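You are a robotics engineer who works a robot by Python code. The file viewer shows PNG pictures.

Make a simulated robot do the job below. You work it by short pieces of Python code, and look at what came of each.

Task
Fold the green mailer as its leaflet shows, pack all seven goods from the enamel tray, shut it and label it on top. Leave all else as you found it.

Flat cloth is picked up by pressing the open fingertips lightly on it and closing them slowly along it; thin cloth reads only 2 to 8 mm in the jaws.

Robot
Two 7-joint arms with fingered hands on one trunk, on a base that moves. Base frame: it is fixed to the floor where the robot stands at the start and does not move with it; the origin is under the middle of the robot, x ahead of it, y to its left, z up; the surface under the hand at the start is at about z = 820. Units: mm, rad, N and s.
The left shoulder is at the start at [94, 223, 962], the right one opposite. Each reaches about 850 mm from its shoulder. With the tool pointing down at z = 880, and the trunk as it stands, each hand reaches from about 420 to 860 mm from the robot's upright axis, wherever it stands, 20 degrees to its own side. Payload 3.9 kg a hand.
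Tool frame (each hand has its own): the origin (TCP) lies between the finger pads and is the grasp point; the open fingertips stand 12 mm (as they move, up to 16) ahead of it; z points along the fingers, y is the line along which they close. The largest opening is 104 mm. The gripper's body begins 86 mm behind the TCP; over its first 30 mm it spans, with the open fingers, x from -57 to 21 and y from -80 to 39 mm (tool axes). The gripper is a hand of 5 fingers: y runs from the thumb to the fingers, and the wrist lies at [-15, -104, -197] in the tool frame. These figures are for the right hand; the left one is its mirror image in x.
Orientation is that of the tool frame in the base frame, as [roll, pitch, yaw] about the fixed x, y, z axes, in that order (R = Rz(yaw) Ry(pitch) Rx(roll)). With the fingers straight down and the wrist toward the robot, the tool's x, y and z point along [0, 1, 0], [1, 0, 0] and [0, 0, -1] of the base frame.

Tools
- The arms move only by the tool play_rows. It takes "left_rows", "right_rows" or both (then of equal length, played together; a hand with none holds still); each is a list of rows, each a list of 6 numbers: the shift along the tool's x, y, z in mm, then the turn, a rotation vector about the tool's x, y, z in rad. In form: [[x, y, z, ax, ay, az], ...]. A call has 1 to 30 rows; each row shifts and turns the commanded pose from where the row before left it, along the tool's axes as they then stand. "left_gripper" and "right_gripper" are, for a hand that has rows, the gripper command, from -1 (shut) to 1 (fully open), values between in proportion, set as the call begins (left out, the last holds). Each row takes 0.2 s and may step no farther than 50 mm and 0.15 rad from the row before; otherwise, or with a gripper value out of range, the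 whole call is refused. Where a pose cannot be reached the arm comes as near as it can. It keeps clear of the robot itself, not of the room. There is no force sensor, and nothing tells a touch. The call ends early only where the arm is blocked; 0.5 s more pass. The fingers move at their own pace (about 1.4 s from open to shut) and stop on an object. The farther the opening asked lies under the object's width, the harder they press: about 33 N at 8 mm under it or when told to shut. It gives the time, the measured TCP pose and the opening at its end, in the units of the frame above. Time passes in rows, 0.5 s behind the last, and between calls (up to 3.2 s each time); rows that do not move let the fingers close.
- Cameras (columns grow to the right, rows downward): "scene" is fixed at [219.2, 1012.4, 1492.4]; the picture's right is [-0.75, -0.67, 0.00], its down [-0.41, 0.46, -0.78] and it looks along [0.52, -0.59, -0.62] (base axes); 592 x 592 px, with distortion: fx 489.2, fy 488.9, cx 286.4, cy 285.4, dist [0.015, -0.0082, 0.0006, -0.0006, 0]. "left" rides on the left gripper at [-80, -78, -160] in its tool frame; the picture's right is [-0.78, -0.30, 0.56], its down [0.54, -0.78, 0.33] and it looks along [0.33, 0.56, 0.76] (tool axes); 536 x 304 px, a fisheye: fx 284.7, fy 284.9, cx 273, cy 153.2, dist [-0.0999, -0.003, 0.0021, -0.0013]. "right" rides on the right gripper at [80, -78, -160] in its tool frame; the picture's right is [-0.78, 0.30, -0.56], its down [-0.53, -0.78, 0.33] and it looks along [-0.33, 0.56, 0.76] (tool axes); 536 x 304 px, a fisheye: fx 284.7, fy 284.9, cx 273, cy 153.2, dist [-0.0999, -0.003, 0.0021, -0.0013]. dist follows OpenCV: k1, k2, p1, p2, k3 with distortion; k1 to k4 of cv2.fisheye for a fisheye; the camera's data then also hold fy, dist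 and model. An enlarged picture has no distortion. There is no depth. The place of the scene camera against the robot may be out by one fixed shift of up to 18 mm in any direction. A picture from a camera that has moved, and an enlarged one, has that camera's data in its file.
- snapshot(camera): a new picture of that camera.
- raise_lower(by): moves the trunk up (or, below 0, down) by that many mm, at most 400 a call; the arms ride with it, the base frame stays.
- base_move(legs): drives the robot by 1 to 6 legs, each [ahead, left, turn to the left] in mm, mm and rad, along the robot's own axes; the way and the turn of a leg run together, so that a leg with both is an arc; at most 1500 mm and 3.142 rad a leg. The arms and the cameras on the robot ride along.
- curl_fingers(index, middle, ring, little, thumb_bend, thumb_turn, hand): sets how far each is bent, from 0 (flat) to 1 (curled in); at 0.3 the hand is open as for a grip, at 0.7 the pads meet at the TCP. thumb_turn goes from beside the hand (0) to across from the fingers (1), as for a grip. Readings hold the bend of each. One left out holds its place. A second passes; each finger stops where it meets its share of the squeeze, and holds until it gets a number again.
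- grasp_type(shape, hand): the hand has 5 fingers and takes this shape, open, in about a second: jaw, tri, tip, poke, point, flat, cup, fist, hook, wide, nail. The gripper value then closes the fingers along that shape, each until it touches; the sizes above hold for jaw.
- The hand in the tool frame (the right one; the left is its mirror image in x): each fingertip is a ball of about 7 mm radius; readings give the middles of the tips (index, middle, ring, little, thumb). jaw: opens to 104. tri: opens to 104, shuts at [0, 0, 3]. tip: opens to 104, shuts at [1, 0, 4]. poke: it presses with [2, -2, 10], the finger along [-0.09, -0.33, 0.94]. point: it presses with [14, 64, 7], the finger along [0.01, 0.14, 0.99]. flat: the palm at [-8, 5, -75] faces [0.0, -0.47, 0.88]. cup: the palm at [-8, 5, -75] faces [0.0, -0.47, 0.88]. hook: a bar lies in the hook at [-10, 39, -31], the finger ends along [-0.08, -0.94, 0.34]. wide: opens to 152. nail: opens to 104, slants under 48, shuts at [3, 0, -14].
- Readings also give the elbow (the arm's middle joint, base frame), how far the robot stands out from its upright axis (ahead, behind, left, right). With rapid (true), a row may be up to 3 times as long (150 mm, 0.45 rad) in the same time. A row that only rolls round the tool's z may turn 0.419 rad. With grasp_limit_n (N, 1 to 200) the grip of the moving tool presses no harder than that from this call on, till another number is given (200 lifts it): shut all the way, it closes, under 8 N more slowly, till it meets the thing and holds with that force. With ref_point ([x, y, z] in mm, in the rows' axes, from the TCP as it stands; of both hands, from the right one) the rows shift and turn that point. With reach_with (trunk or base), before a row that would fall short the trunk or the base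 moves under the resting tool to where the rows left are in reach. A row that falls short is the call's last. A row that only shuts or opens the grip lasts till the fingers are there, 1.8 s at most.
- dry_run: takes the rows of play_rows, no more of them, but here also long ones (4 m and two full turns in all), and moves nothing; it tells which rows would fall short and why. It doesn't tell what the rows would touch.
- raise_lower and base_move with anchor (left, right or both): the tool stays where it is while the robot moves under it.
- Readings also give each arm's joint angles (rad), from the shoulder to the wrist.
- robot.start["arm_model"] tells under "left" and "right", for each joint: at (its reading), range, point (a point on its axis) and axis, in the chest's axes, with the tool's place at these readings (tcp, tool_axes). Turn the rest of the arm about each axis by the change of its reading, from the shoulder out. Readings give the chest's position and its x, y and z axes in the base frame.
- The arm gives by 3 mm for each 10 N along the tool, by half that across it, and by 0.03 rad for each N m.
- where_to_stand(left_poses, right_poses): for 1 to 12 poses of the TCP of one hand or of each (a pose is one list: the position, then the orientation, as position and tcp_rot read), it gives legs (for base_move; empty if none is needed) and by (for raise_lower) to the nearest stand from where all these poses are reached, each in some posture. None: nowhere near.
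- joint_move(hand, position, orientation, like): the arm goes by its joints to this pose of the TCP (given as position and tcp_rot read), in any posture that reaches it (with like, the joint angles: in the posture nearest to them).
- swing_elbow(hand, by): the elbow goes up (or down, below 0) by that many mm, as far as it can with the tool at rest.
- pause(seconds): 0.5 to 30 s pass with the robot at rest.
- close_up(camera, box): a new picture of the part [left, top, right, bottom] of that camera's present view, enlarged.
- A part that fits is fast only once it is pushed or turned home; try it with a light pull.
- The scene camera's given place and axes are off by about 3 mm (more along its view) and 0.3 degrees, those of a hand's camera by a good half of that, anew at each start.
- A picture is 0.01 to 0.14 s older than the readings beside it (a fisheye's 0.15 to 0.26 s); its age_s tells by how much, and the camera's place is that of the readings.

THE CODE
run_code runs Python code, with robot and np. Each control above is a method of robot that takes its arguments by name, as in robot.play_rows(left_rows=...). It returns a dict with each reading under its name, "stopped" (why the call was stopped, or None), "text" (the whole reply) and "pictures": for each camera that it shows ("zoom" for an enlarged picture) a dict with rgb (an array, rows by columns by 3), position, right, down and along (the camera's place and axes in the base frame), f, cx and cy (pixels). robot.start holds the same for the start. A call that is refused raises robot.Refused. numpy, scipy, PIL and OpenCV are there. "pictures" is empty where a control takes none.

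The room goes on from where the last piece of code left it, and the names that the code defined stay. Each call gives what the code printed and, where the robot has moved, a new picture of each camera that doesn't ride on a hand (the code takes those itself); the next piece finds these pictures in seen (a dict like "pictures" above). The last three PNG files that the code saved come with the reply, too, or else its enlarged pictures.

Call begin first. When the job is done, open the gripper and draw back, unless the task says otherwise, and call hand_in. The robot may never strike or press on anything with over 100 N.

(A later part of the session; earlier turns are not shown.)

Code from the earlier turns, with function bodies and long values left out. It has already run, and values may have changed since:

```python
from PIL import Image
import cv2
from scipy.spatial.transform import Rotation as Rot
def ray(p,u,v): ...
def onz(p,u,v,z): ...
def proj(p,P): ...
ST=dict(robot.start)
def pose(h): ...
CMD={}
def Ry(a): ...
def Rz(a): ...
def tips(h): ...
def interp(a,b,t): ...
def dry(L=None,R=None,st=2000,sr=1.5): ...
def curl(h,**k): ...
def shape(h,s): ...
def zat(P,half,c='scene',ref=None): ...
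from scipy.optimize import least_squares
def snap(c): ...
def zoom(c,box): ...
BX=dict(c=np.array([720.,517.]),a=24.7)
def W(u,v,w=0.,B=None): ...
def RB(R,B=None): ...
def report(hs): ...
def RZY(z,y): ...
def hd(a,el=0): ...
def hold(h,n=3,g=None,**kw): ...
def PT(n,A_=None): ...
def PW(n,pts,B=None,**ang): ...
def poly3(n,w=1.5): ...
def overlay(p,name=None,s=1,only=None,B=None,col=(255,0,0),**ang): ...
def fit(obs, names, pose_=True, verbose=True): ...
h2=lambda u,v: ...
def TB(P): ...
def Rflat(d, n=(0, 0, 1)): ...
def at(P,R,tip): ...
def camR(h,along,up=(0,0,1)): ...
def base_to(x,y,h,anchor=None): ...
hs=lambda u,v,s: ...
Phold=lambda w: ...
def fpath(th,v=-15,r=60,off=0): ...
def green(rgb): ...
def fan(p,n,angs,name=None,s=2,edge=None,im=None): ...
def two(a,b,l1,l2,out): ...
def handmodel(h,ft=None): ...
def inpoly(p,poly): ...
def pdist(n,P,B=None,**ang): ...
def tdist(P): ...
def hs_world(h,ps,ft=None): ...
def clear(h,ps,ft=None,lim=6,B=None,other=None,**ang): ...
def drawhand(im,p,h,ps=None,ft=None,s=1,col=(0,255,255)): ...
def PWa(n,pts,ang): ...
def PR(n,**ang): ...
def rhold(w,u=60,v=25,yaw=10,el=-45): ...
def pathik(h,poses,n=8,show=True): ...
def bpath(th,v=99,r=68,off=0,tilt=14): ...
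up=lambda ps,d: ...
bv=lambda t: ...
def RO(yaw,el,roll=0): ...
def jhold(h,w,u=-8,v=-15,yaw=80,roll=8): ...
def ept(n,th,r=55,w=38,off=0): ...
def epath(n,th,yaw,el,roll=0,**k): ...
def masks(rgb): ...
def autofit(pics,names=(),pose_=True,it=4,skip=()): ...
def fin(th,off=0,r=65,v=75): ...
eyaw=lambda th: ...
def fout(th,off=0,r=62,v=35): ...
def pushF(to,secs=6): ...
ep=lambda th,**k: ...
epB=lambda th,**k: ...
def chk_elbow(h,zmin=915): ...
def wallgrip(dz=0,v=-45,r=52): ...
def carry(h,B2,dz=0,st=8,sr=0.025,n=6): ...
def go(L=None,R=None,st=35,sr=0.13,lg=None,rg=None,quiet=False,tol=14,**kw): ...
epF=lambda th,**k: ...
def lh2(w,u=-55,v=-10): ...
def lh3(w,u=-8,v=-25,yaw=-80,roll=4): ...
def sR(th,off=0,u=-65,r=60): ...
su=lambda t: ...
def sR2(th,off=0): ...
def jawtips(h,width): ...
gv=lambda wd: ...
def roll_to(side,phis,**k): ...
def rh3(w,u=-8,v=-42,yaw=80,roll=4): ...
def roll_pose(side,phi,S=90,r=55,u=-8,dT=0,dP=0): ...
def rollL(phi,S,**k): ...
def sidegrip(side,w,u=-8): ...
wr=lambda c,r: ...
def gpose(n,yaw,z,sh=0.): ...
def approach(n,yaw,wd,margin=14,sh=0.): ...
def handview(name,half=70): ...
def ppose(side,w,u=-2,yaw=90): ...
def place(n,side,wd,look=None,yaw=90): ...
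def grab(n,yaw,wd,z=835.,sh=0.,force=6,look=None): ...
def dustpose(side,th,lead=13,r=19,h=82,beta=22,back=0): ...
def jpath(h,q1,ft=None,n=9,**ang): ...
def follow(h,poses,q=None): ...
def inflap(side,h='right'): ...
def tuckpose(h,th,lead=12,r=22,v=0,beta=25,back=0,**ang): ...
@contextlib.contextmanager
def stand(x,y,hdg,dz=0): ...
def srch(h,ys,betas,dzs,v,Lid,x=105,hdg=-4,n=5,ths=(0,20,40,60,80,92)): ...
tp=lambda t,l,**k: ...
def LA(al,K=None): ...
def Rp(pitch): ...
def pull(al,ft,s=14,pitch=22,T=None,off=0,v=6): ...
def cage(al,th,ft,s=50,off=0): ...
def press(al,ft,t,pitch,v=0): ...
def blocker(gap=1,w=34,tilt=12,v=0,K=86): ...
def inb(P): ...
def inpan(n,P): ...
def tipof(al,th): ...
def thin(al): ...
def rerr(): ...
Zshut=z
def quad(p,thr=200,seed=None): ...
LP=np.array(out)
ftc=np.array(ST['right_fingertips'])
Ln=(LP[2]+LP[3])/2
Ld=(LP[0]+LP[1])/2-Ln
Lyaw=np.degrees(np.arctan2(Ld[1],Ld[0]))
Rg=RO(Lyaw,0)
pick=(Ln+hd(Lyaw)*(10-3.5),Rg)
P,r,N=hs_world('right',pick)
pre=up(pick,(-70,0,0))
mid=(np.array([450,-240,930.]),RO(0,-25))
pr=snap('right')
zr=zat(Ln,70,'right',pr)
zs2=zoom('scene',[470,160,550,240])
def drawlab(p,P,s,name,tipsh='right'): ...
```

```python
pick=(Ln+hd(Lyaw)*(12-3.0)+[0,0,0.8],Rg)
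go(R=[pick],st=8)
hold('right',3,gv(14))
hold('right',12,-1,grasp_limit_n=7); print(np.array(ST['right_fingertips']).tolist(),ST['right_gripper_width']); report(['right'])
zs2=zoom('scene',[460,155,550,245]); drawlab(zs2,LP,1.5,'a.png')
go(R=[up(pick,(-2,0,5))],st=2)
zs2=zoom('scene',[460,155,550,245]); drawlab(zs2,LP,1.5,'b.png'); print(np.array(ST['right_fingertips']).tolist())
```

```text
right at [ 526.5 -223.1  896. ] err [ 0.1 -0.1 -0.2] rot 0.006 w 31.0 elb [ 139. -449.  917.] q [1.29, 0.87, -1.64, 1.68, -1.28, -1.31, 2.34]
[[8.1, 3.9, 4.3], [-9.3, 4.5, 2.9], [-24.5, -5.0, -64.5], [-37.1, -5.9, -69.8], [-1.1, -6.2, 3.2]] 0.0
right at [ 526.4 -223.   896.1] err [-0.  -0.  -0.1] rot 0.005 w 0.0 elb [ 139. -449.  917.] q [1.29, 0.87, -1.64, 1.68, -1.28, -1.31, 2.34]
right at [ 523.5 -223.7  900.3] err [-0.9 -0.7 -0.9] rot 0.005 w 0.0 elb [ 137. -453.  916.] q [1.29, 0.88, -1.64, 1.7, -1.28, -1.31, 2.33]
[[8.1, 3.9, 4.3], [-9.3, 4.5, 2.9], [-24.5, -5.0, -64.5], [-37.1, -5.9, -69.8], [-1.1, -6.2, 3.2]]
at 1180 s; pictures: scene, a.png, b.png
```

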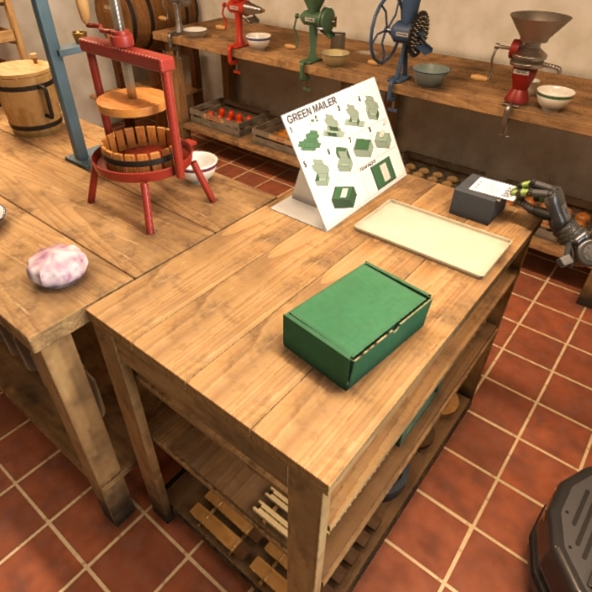

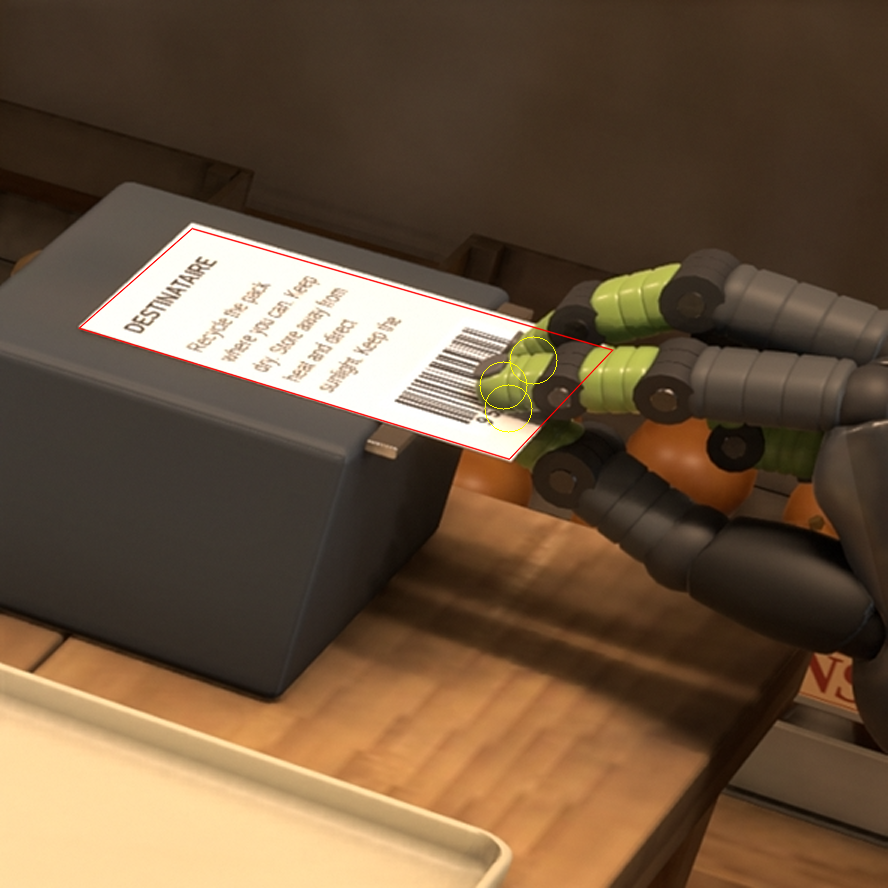

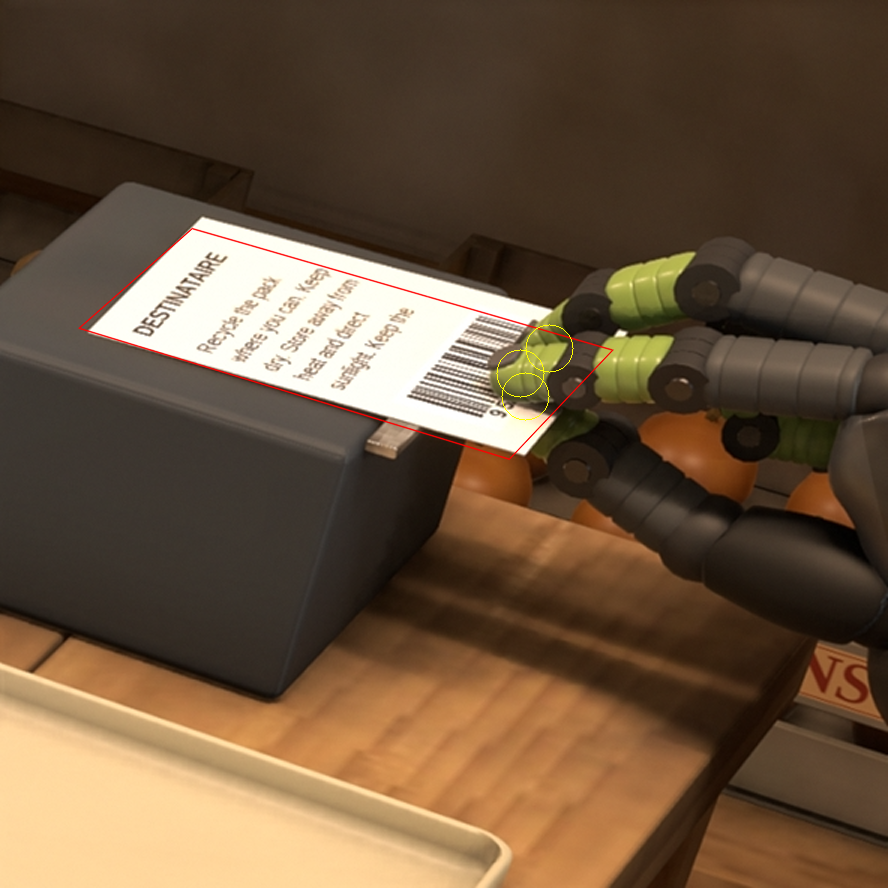

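```python
go(R=[up(pick,(-6,0,25)),up(pick,(-20,0,75))],st=8)
Lt=(LP-pick[0])@pick[1]
def labw(): p,R=pose('right'); return p+Lt@R.T
zs2=zat(labw().mean(0),40); drawlab(zs2,labw(),1.8,'b.png')
pr=snap('right'); zr=zat(labw().mean(0),90,'right',pr); drawlab(zr,labw(),1.8,'a.png')
```

```text
right at [ 504.7 -224.   970.4] err [-1.7 -1.  -0.8] rot 0.004 w 0.0 elb [ 122. -476.  946.] q [1.38, 0.99, -1.58, 1.9, -1.17, -1.24, 2.19]
at 1182 s; pictures: scene, b.png, a.png
```

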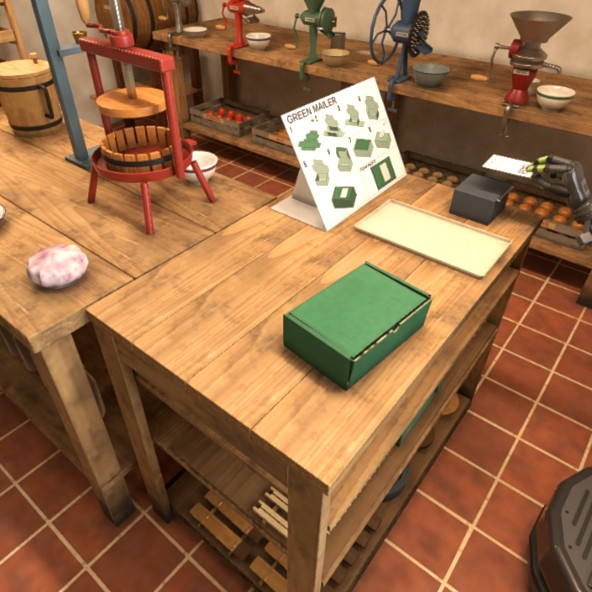

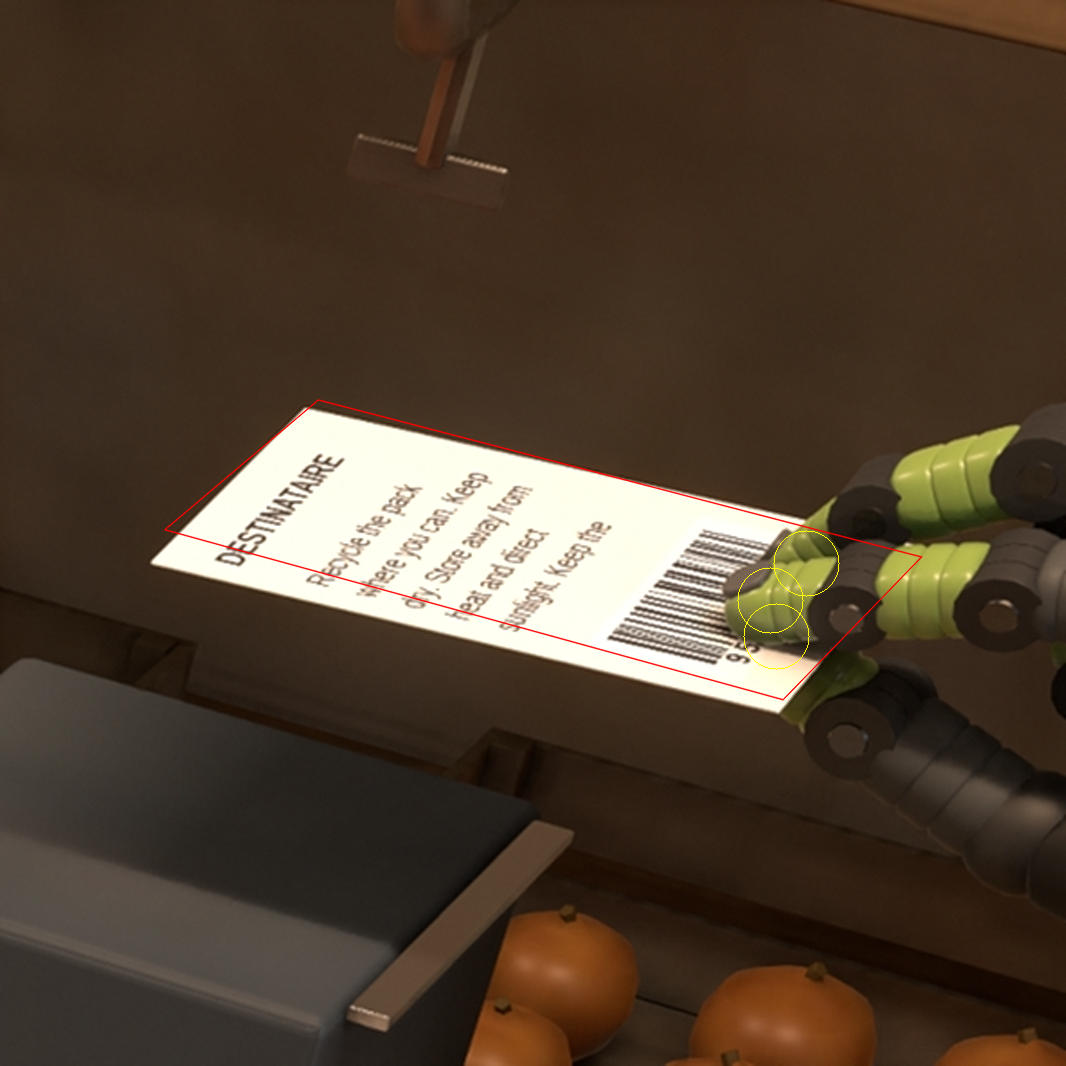

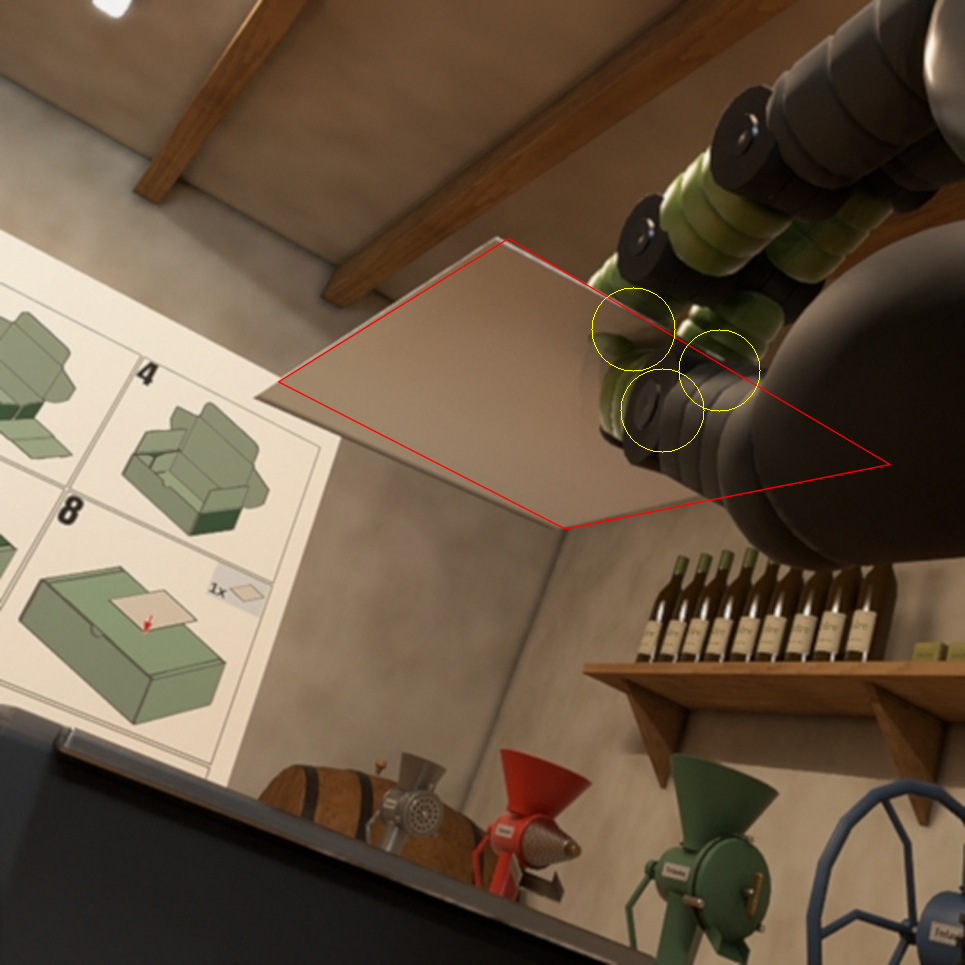

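```python
go(R=[(np.array([505,-215,1010.]),RO(0,-20))],st=15,sr=0.06)
cl=[(173,490),(622,197),(983,405),(553,752)]
obs=[(Zshut,'Lid',p_,hs(*c,2)) for p_,c in zip([(154,108,0),(154,-108,0),(304.5,-108,0),(304.5,108,0)],cl)]
obs+=[(Zshut,'base',(-78,117,0),hs(513,953,2)),(Zshut,'base',(76.5,119.5,0),hs(140,686,2)),(Zshut,'base',(-78,-115,0),hs(967,568,2)),(Zshut,'F',(-154.5,114.7,1.5),hs(560,773,2)),(Zshut,'F',(-154.5,-114.7,1.5),hs(1020,401,2))]
fit(obs,['K','Lid','F'])
print(inb(PW('Lid',[(154,0,0),(303,0,0)])))
def putpose(hp,phi=35,u=-45,v=-20):
    R=RB(RO(0,-phi)); return at(W(u,v,80.5+hp),R,(-0.8,-1,3.3))
ftr=np.array(ST['right_fingertips'])
for hp in (22,18): print(clear('right',putpose(hp),ftr,lim=12))
PNTl=np.array([-14,64,7.])
def pin(u,v,h,yaw=-60,el=-55): return at(W(u,v,80.5+h),RB(RO(yaw,el)),PNTl)
for x,y,hg in [(-60,450,0),(-60,480,-10),(-100,520,-15),(-20,430,0)]:
    with stand(x,y,hg):
        print('--',x,y,hg)
        a=pathik('right',[up(putpose(50),(0,0,50)),putpose(18),up(putpose(18),(-50,0,0))],n=5,show=False); b=pathik('left',[pin(45,-20,60),pin(45,-20,0),pin(-30,-20,0)],n=4,show=False)
        for res in (a,b):
            print((res[0][0],'%.2f'%res[0][1],np.round(res[0][2][0],2).tolist(),np.round(res[0][2][-1],2).tolist(),res[0][3][0],res[0][3][-1]) if res else 'none')
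```

```text
right at [ 503.3 -215.5 1010.1] err [-1.7 -0.5  0.1] rot 0.005 w 0.0 elb [ 117. -484.  993.] q [1.59, 1.06, -1.51, 2.12, -0.48, -1.1, 1.77]
{'c': array([572.5, 397.3]), 'a': np.float64(-4.311857246189243)} {'K': 91.9, 'Lid': 89.6, 'F': 84.7} res [ 0.1 -1.8 -1.7 -0.   1.8  0.3  0.4  0.3  0.6  0.1  0.1 -0.3 -1.7  1.9 -0.  -0.2  0.3 -0.3]
[[ 73.9   0.   80.5]
 [-75.1  -0.   76.4]]

Lid:thT 10
-- -60 450 0
(True, '0.24', [0.85, -0.04, -0.56, 2.15, -0.56, -1.34, 0.47], [0.65, 0.16, -0.77, 2.27, -0.72, -1.33, 0.72], array([215.2, 249. , 773.2]), array([158.9, 187.8, 736.7]))
(True, '0.53', [2.05, 0.45, -2.03, 1.27, 0.11, 0.39, 1.7], [1.9, 0.64, -1.92, 1.64, -0.19, 0.15, 1.8], array([ 298. ,  798.1, 1097.2]), array([ 276.8,  852.1, 1052.5]))
-- -60 480 -10
(True, '0.33', [0.93, -0.05, -0.66, 2.04, -0.45, -1.27, 0.55], [0.79, 0.18, -0.89, 2.18, -0.6, -1.3, 0.83], array([193.7, 235.9, 789.1]), array([144.3, 172.1, 759.9]))
(True, '0.60', [1.1, 0.19, -0.19, 1.47, 1.1, -1.25, -0.54], [0.93, 0.53, -0.51, 1.8, 1.23, -0.91, -0.3], array([312.3, 700.9, 839.5]), array([269.8, 808.5, 822. ]))
-- -100 520 -15
(True, '0.49', [1.33, 0.26, -1.03, 1.86, -0.2, -1.24, 1.06], [1.01, 0.29, -1.01, 2.02, -0.44, -1.21, 1.04], array([171. , 146.7, 893.7]), array([114.2, 151.1, 811.1]))
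(True, '0.83', [1.28, 0.47, -0.61, 1.32, 1.39, -0.9, -0.46], [1.04, 0.6, -0.63, 1.68, 1.25, -0.79, -0.27], array([315.2, 782.3, 898.2]), array([273.2, 830.5, 849.7]))
-- -20 430 0
(True, '0.17', [0.82, -0.08, -0.66, 2.23, -0.65, -1.44, 0.46], [0.58, 0.08, -0.85, 2.34, -0.85, -1.39, 0.67], array([245.6, 244.4, 767.3]), array([177.5, 194.1, 724. ]))
(True, '0.58', [1.12, 0.18, -0.33, 1.5, 1.21, -1.23, -0.53], [0.98, 0.51, -0.63, 1.83, 1.33, -0.9, -0.35], array([311.6, 704.4, 841.9]), array([259.6, 802.9, 828.4]))
at 1184 s; pictures: scene
```

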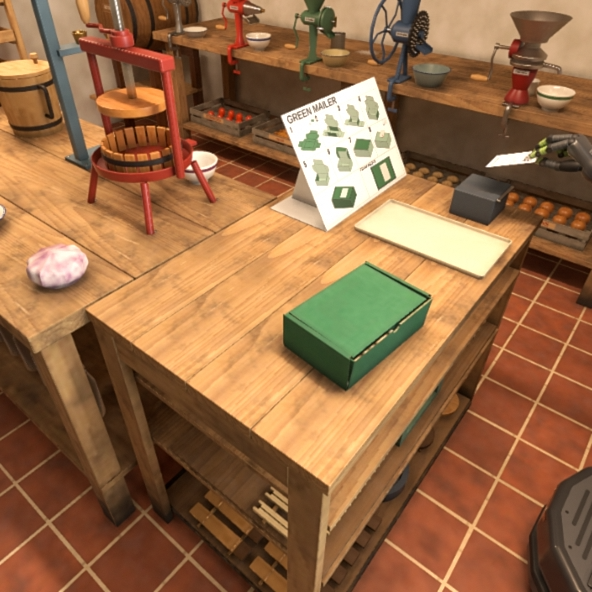

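```python
base_to(-100,520,np.radians(-15))
go(R=[up(putpose(60,phi=20),(-10,-60,50)),up(putpose(60,phi=22),(0,0,10))],st=20,sr=0.06)
zs2=zat(labw().mean(0),45); drawlab(zs2,labw(),1.8,'b.png')
pr=snap('right'); zr=zat(labw().mean(0),90,'right',pr); drawlab(zr,labw(),1.8,'a.png')
```

```text
[] None [-101.2, 518.6, -0.279]
right at [523.3 382.6 974.5] err [-0.2  0.9  1.8] rot 0.002 w 0.0 elb [175. 108. 958.] q [1.56, 0.35, -1.55, 1.84, -0.48, -1.29, 1.65]
at 1191 s; pictures: scene, b.png, a.png
```

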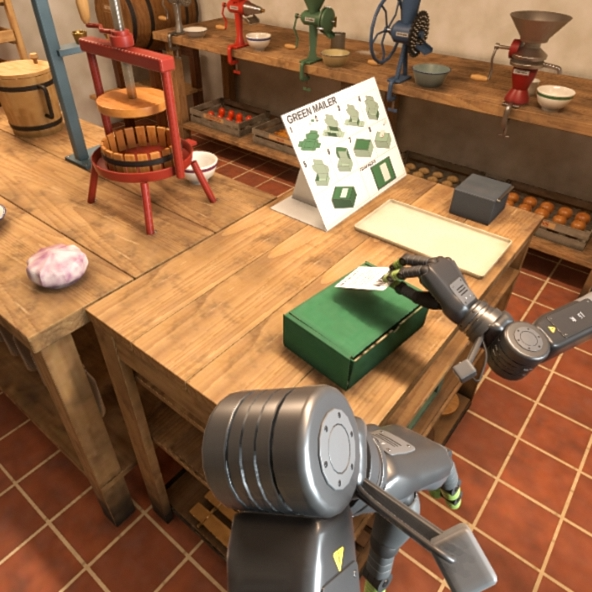

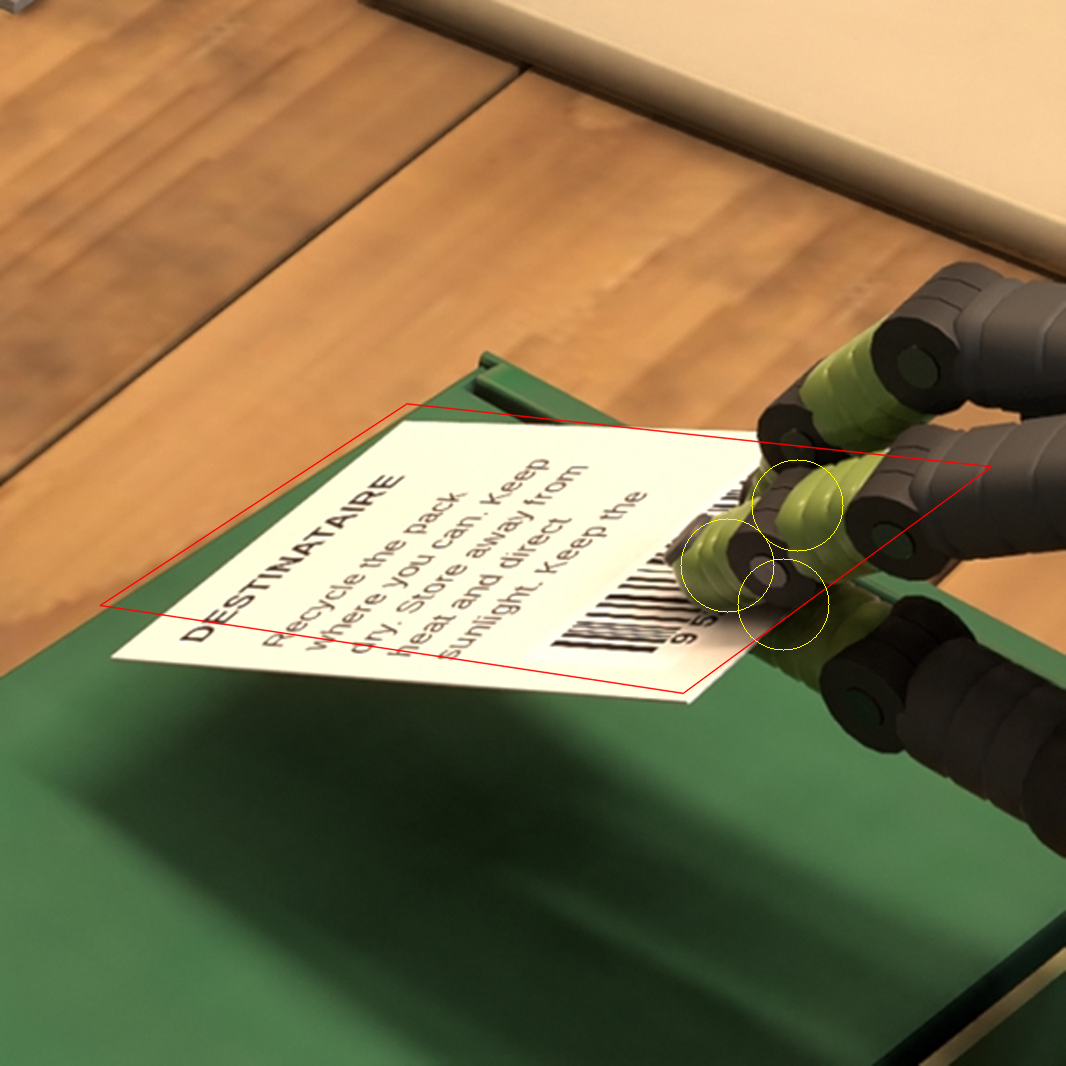

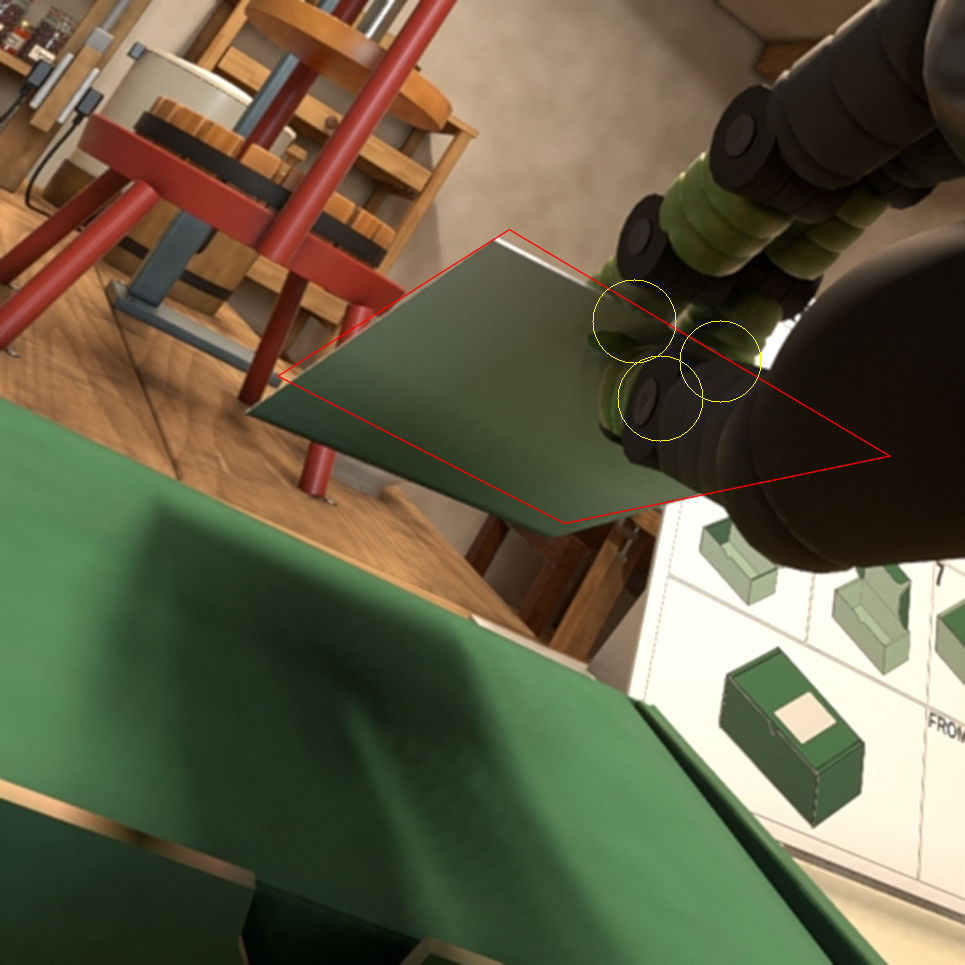

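```python
LM=np.array([[57,38,0],[57,-38,0],[-57,-38,0],[-57,38,0.]])
def fitlab(ob,c0,R0):
    def f(x):
        P=c0+x[:3]+LM@(Rot.from_rotvec(x[3:]).as_matrix()@R0).T
        return np.concatenate([(proj(p,P[i])[0]-uv)*np.linalg.norm(P[i]-p['position'])/p['f'] for p,i,uv in ob])
    s=least_squares(f,np.zeros(6)); print('res',np.round(s.fun,1)); return c0+s.x[:3],Rot.from_rotvec(s.x[3:]).as_matrix()@R0
ob=[(zs2,0,hs(111,657,1.8)),(zs2,1,hs(404,421,1.8)),(zs2,3,hs(690,703,1.8)),(zr,0,hs(245,411,1.8)),(zr,1,hs(555,537,1.8)),(zr,3,hs(494,239,1.8))]
c,Rl=fitlab(ob,labw().mean(0),RB(Ry(22)))
p,R=pose('right'); Lc=R.T@(c-p); LR=R.T@Rl; Lt=Lc+LM@LR.T
print(np.round(inb(labw()),1)); print(np.round(Lt,1)); print(Rot.from_matrix(Rz(-BX['a'])@Rl).as_euler('xyz',degrees=True))
def ontool(px,x=0):
    o,d=ray(zs2,*hs(*px,1.8)); o=R.T@(o-p); d=R.T@d; return o+d*(x-o[0])/d[0]
for px in [(862,700),(880,752),(800,675),(980,800),(1060,852)]: print(px,ontool(px))
```

```text
res [-0.4  0.7 -0.2  0.4 -0.7  0.8  1.3  0.1 -0.2 -0.4  0.9 -0.3]
[[ 45.   20.7 105.9]
 [ 48.4 -55.  111.6]
 [-54.2 -55.9 161.2]
 [-57.6  19.8 155.6]]
[[ 38.9 -10.2 104.4]
 [-36.8  -3.8 105.4]
 [-37.6   3.8  -8.4]
 [ 38.1  -2.6  -9.3]]
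[-4.8 25.8  0.5]
(862, 700) [  0.  -20.   -8.5]
(880, 752) [  0.  -28.4  -9.9]
(800, 675) [  0.  -17.4   2. ]
(980, 800) [  0.  -33.7 -26.3]
(1060, 852) [  0.  -40.2 -38.6]
at 1191 s; pictures: none, as the robot has not moved
```

```python
PN=np.array([-0.8,-1,3.3]); pl_=LR.T@(PN-Lc); print('pinch in label',pl_)
E=W(57,-20,80.8)
Rh=RB(Ry(36.8))@LR.T
def put(sig,dz=0):
    Rl=RB(Ry(sig)); P=E+Rl@(pl_-[57,0,0])+[0,0,dz]; return at(P,Rh,PN)
print(inb(put(36.8)[0]+Rh@PN),inb(put(10)[0]+Rh@PN))
go(R=[put(36.8,14)],st=8,sr=0.05)
go(R=[put(36.8,2)],st=4)
tgt=np.array([W(u,v-20,80.5-(74-u)*0.025+0.8) for u,v,_ in LM])
zs2=zat(W(0,-20,95),45); drawlab(zs2,tgt,1.8,'a.png',None)
go(R=[put(s) for s in (34,30,26,22)],st=5)
zs2=zat(W(0,-20,95),45); drawlab(zs2,tgt,1.8,'b.png',None); print(np.array(ST['right_fingertips']).tolist())
```

```text
pinch in label [-44.8  -1.1  -0.9]
[[-25.1 -21.1 141. ]] [[-43.4 -21.1  97.6]]
right at [542.6 381.3 978.7] err [-1.2  2.3  1. ] rot 0.006 w 0.0 elb [185. 119. 974.] q [1.61, 0.3, -1.46, 1.78, -0.19, -1.31, 1.56]
right at [542.6 380.2 968.3] err [-1.2  1.2  2.6] rot 0.006 w 0.0 elb [184. 120. 974.] q [1.61, 0.3, -1.49, 1.77, -0.21, -1.3, 1.59]
right at [530.7 380.3 943.7] err [-0.4  0.3  2.9] rot 0.008 w 0.0 elb [176. 116. 952.] q [1.55, 0.32, -1.51, 1.8, -0.28, -1.33, 1.61]
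[[8.1, 3.9, 4.3], [-9.1, 6.3, 3.0], [-24.3, -4.8, -65.9], [-37.2, -5.0, -71.1], [0.4, -7.6, 2.7]]
at 1195 s; pictures: scene, a.png, b.png
```

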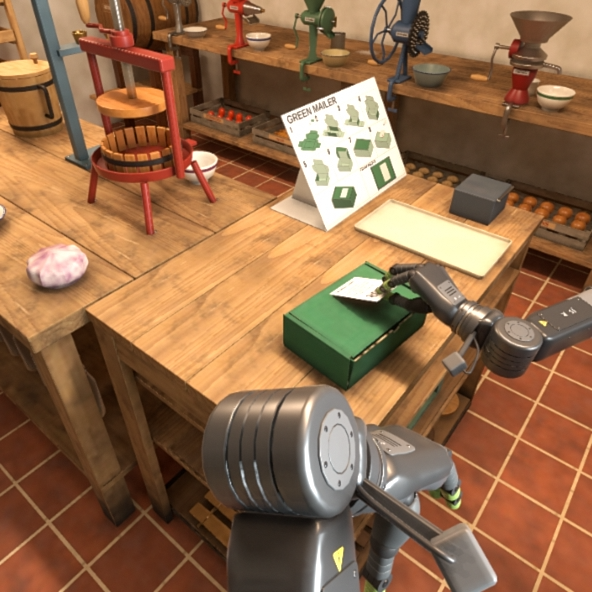

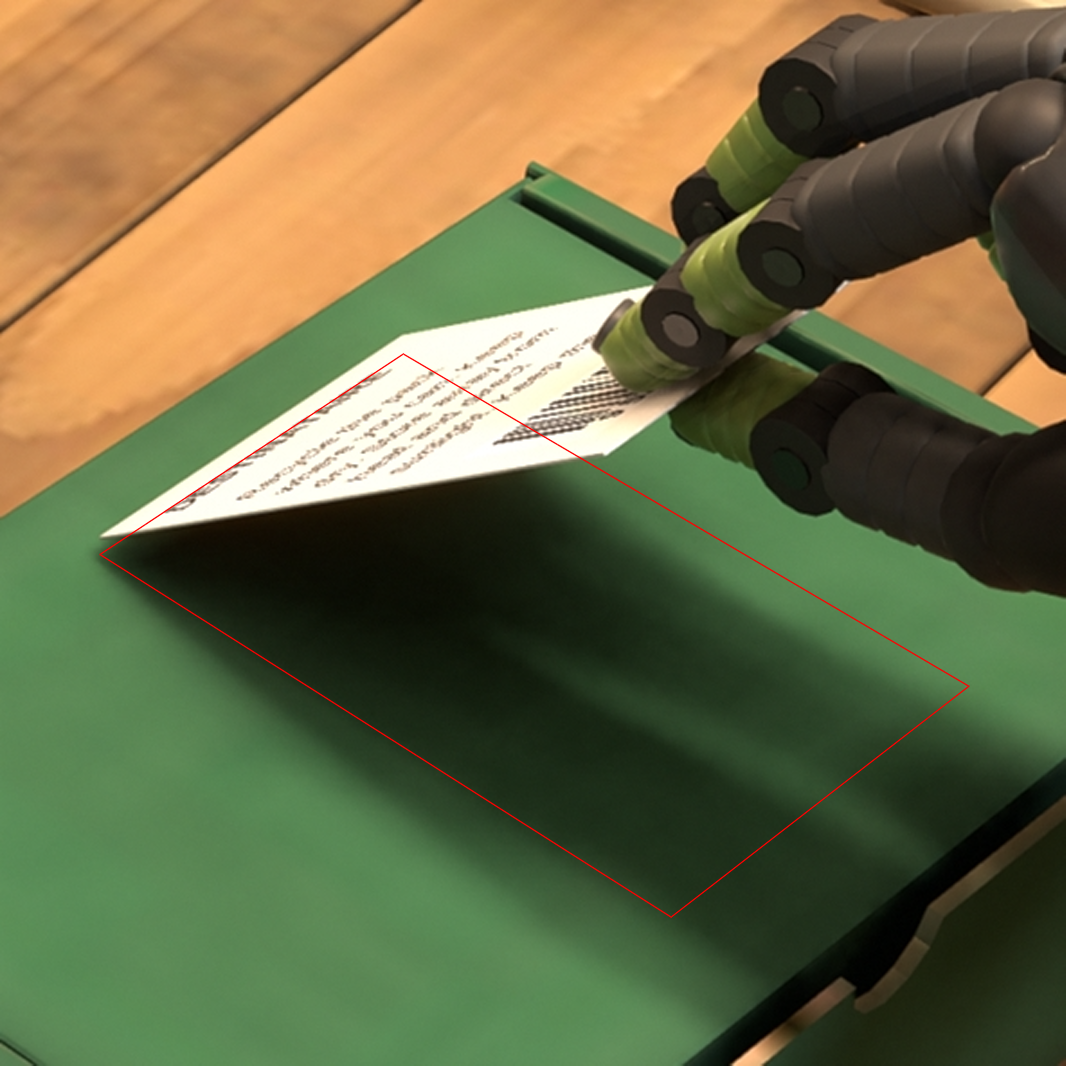

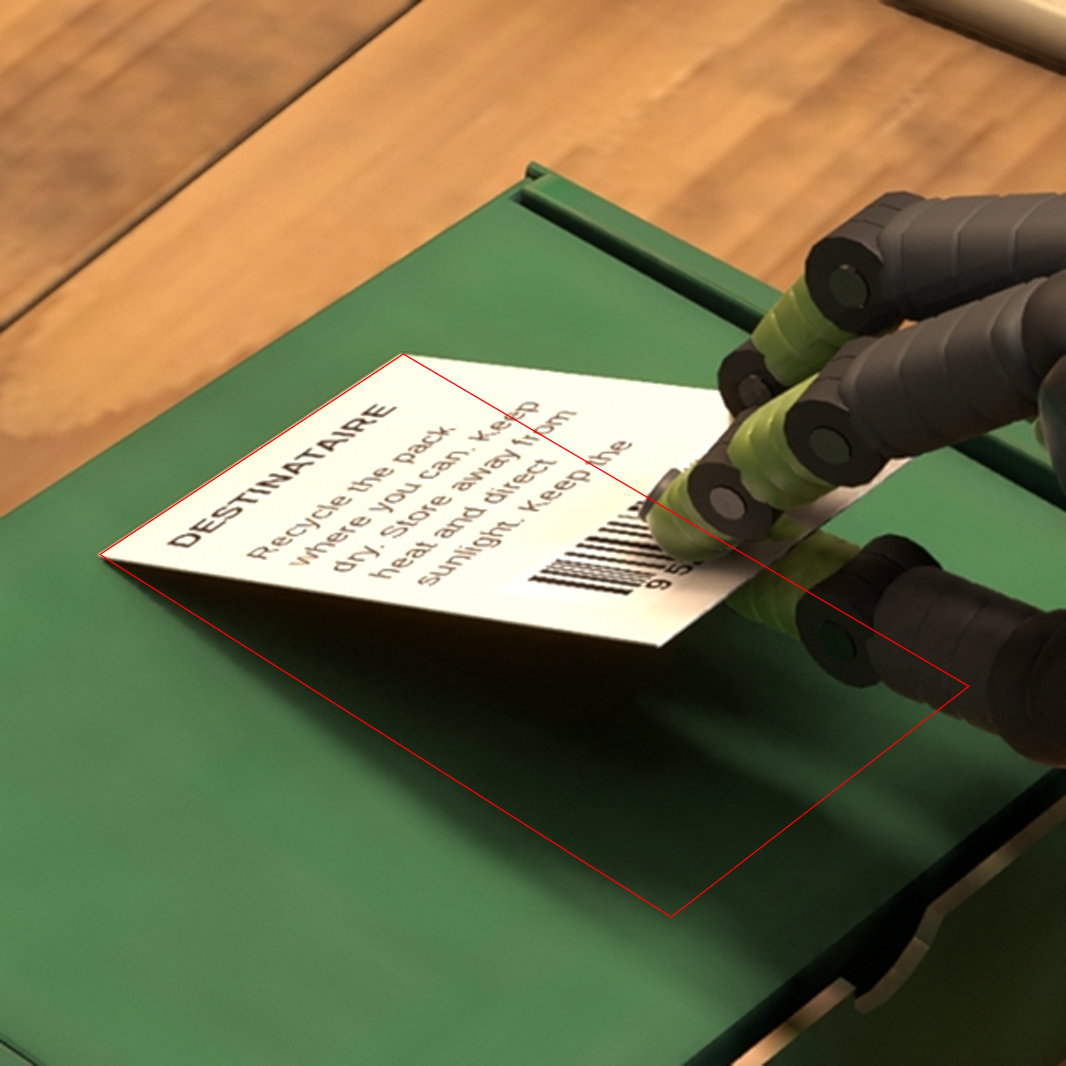

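```python
go(R=[put(s) for s in (18,14,10)],st=4)
zs2=zat(W(0,-20,95),45); drawlab(zs2,tgt,1.8,'a.png',None)
print({k:v for k,v in ST.items() if 'right' in k and ('bend' in k or 'finger' in k)})
```

```text
right at [524.1 381.4 923.5] err [-1.4  1.   3.2] rot 0.009 w 0.0 elb [178. 113. 946.] q [1.52, 0.32, -1.54, 1.81, -0.32, -1.34, 1.64]
{'right_bend': [0.7, 0.7, 1.0, 1.0, 0.7, 1.0], 'right_fingertips': [[8.1, 3.9, 4.3], [-7.3, 6.6, 2.7], [-24.3, -4.8, -65.9], [-37.2, -5.0, -71.1], [0.4, -7.6, 2.7]]}
at 1197 s; pictures: scene, a.png
```

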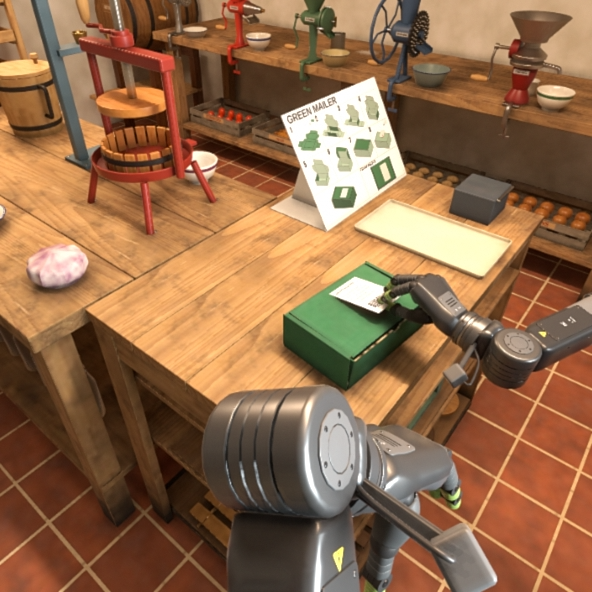

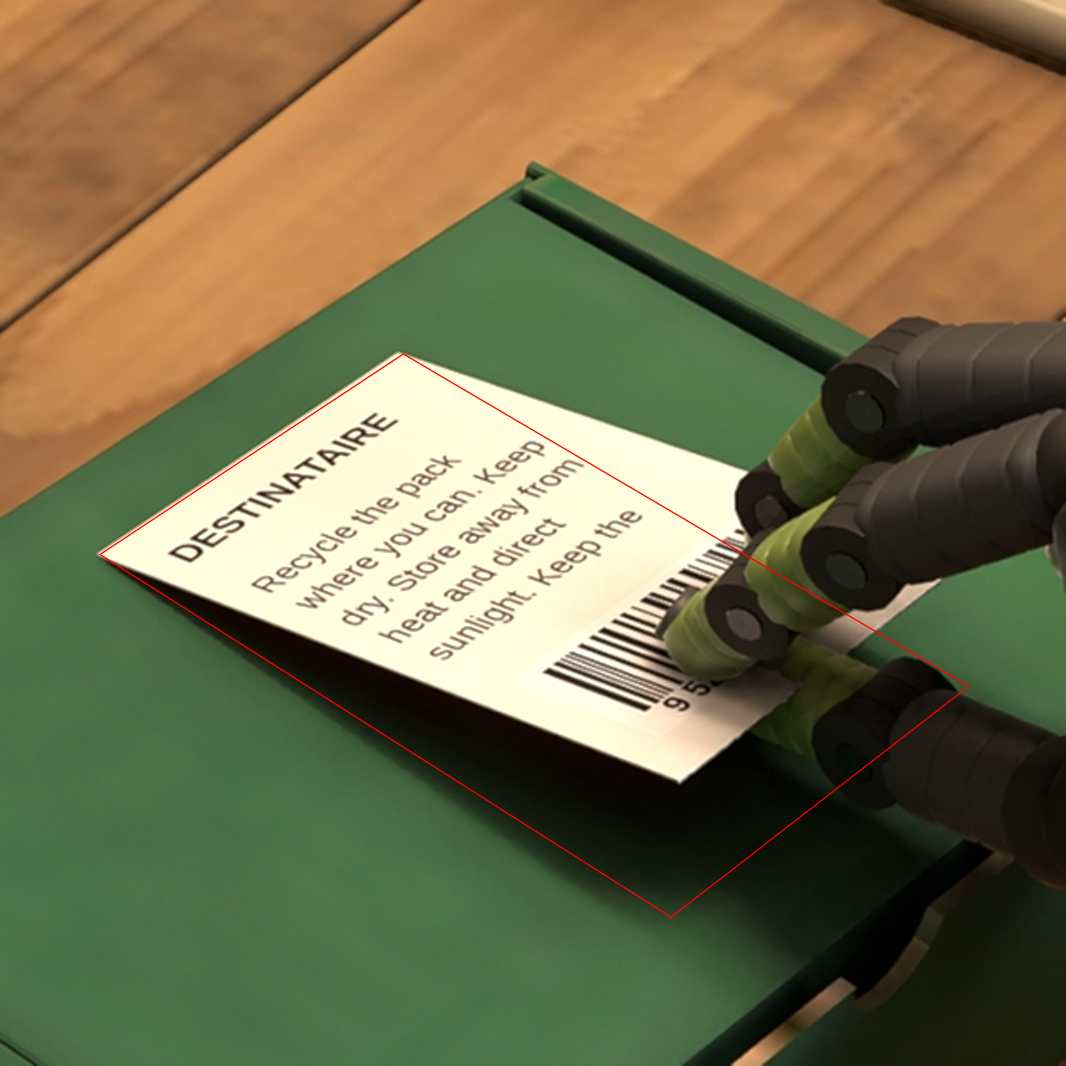

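```python
curl('right',index=0.58,middle=0.58); print(np.array(ST['right_fingertips']).tolist())
zs2=zat(W(0,-20,95),45); drawlab(zs2,tgt,1.8,'a.png',None)
bk=RB(np.array([-1.,0,0]))
go(R=[up(CMD['right'],bk*4)])
zs2=zat(W(0,-20,95),45); drawlab(zs2,tgt,1.8,'b.png',None)
```

```text
[[7.7, 11.4, 6.0], [-8.0, 13.2, 4.8], [-24.3, -4.8, -65.9], [-36.6, -4.5, -71.2], [0.4, -7.6, 2.7]]
right at [522.5 381.  921.5] err [1.  0.3 1.2] rot 0.006 w 8.5 elb [175. 113. 942.] q [1.52, 0.33, -1.54, 1.83, -0.32, -1.35, 1.64]
at 1199 s; pictures: scene, a.png, b.png
```

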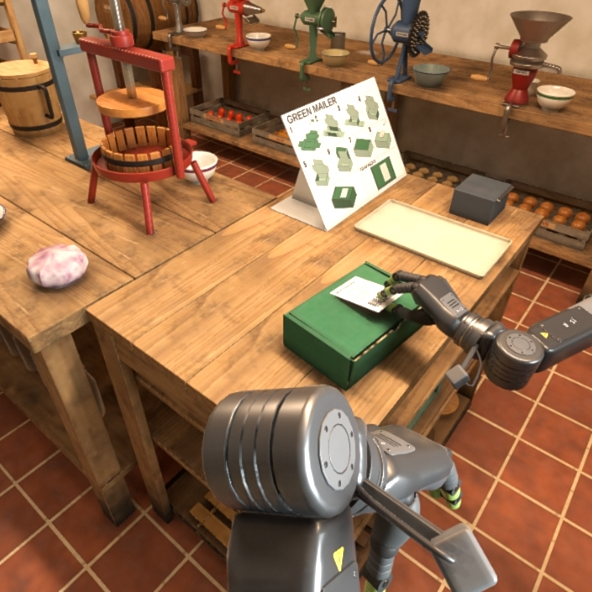

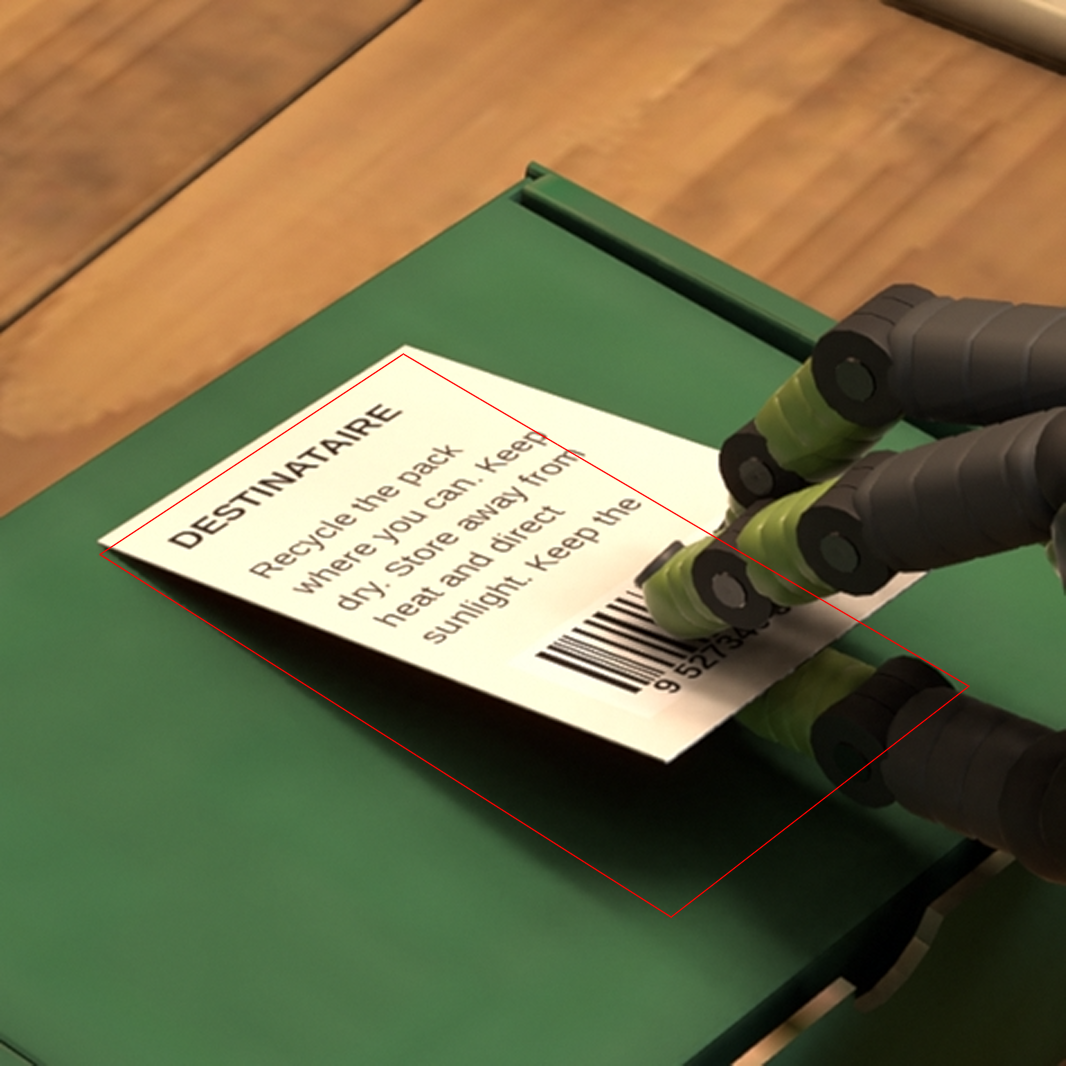

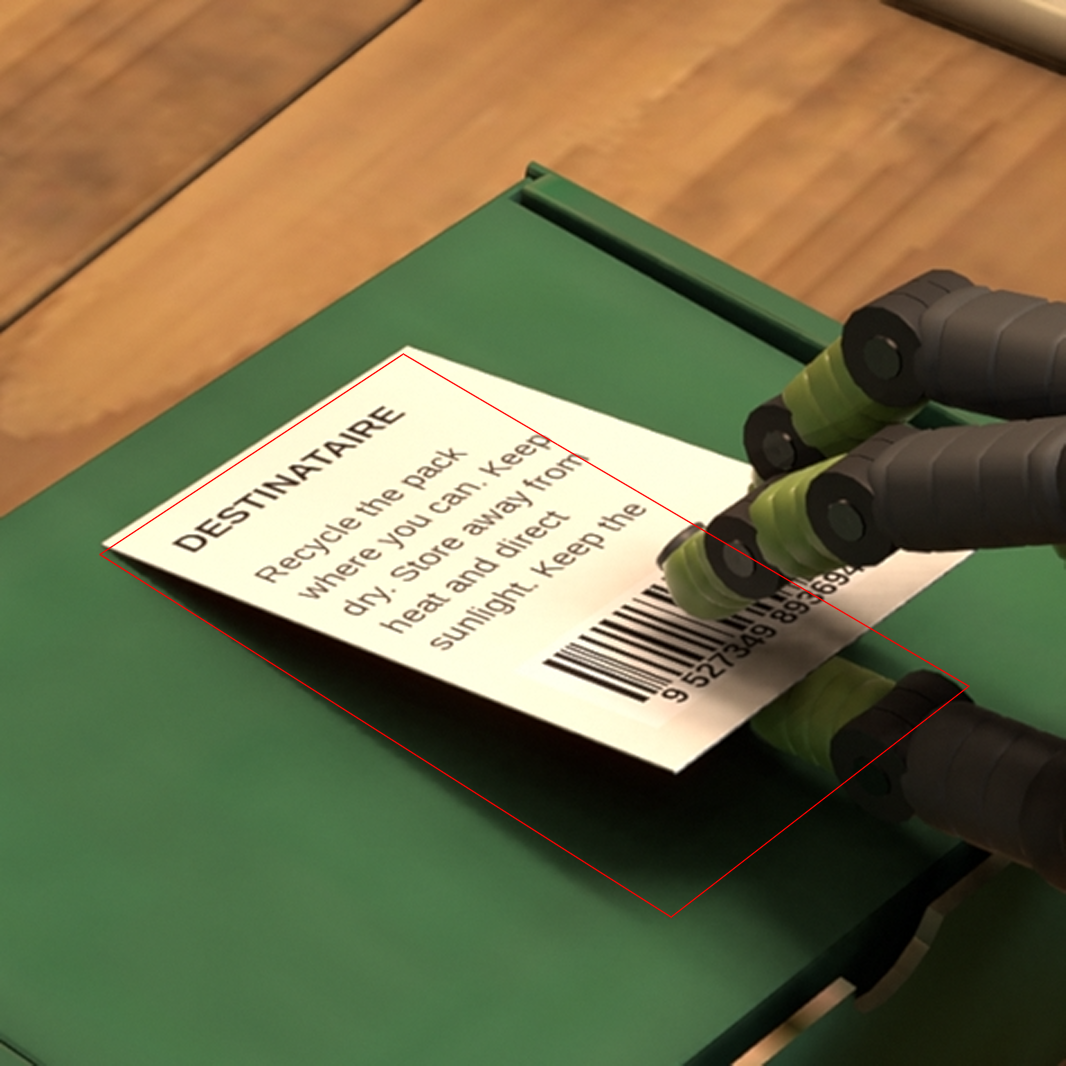

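```python
go(R=[up(CMD['right'],bk*6+[0,0,0.5])])
zs2=zat(W(0,-20,95),45); drawlab(zs2,tgt,1.8,'a.png',None)
uv=quad(zs2,190); print([np.round(inb(onz(zs2,*q_,901))[0],1).tolist() for q_ in uv])
```

```text
right at [516.6 381.6 922.3] err [1.1 0.4 1.5] rot 0.006 w 12.6 elb [174. 111. 941.] q [1.51, 0.34, -1.54, 1.85, -0.32, -1.36, 1.63]
[[58.0, 15.6, 81.0], [57.4, -59.7, 81.0], [-4.2, -75.4, 81.0], [-39.6, -5.9, 81.0]]
at 1200 s; pictures: scene, a.png
```

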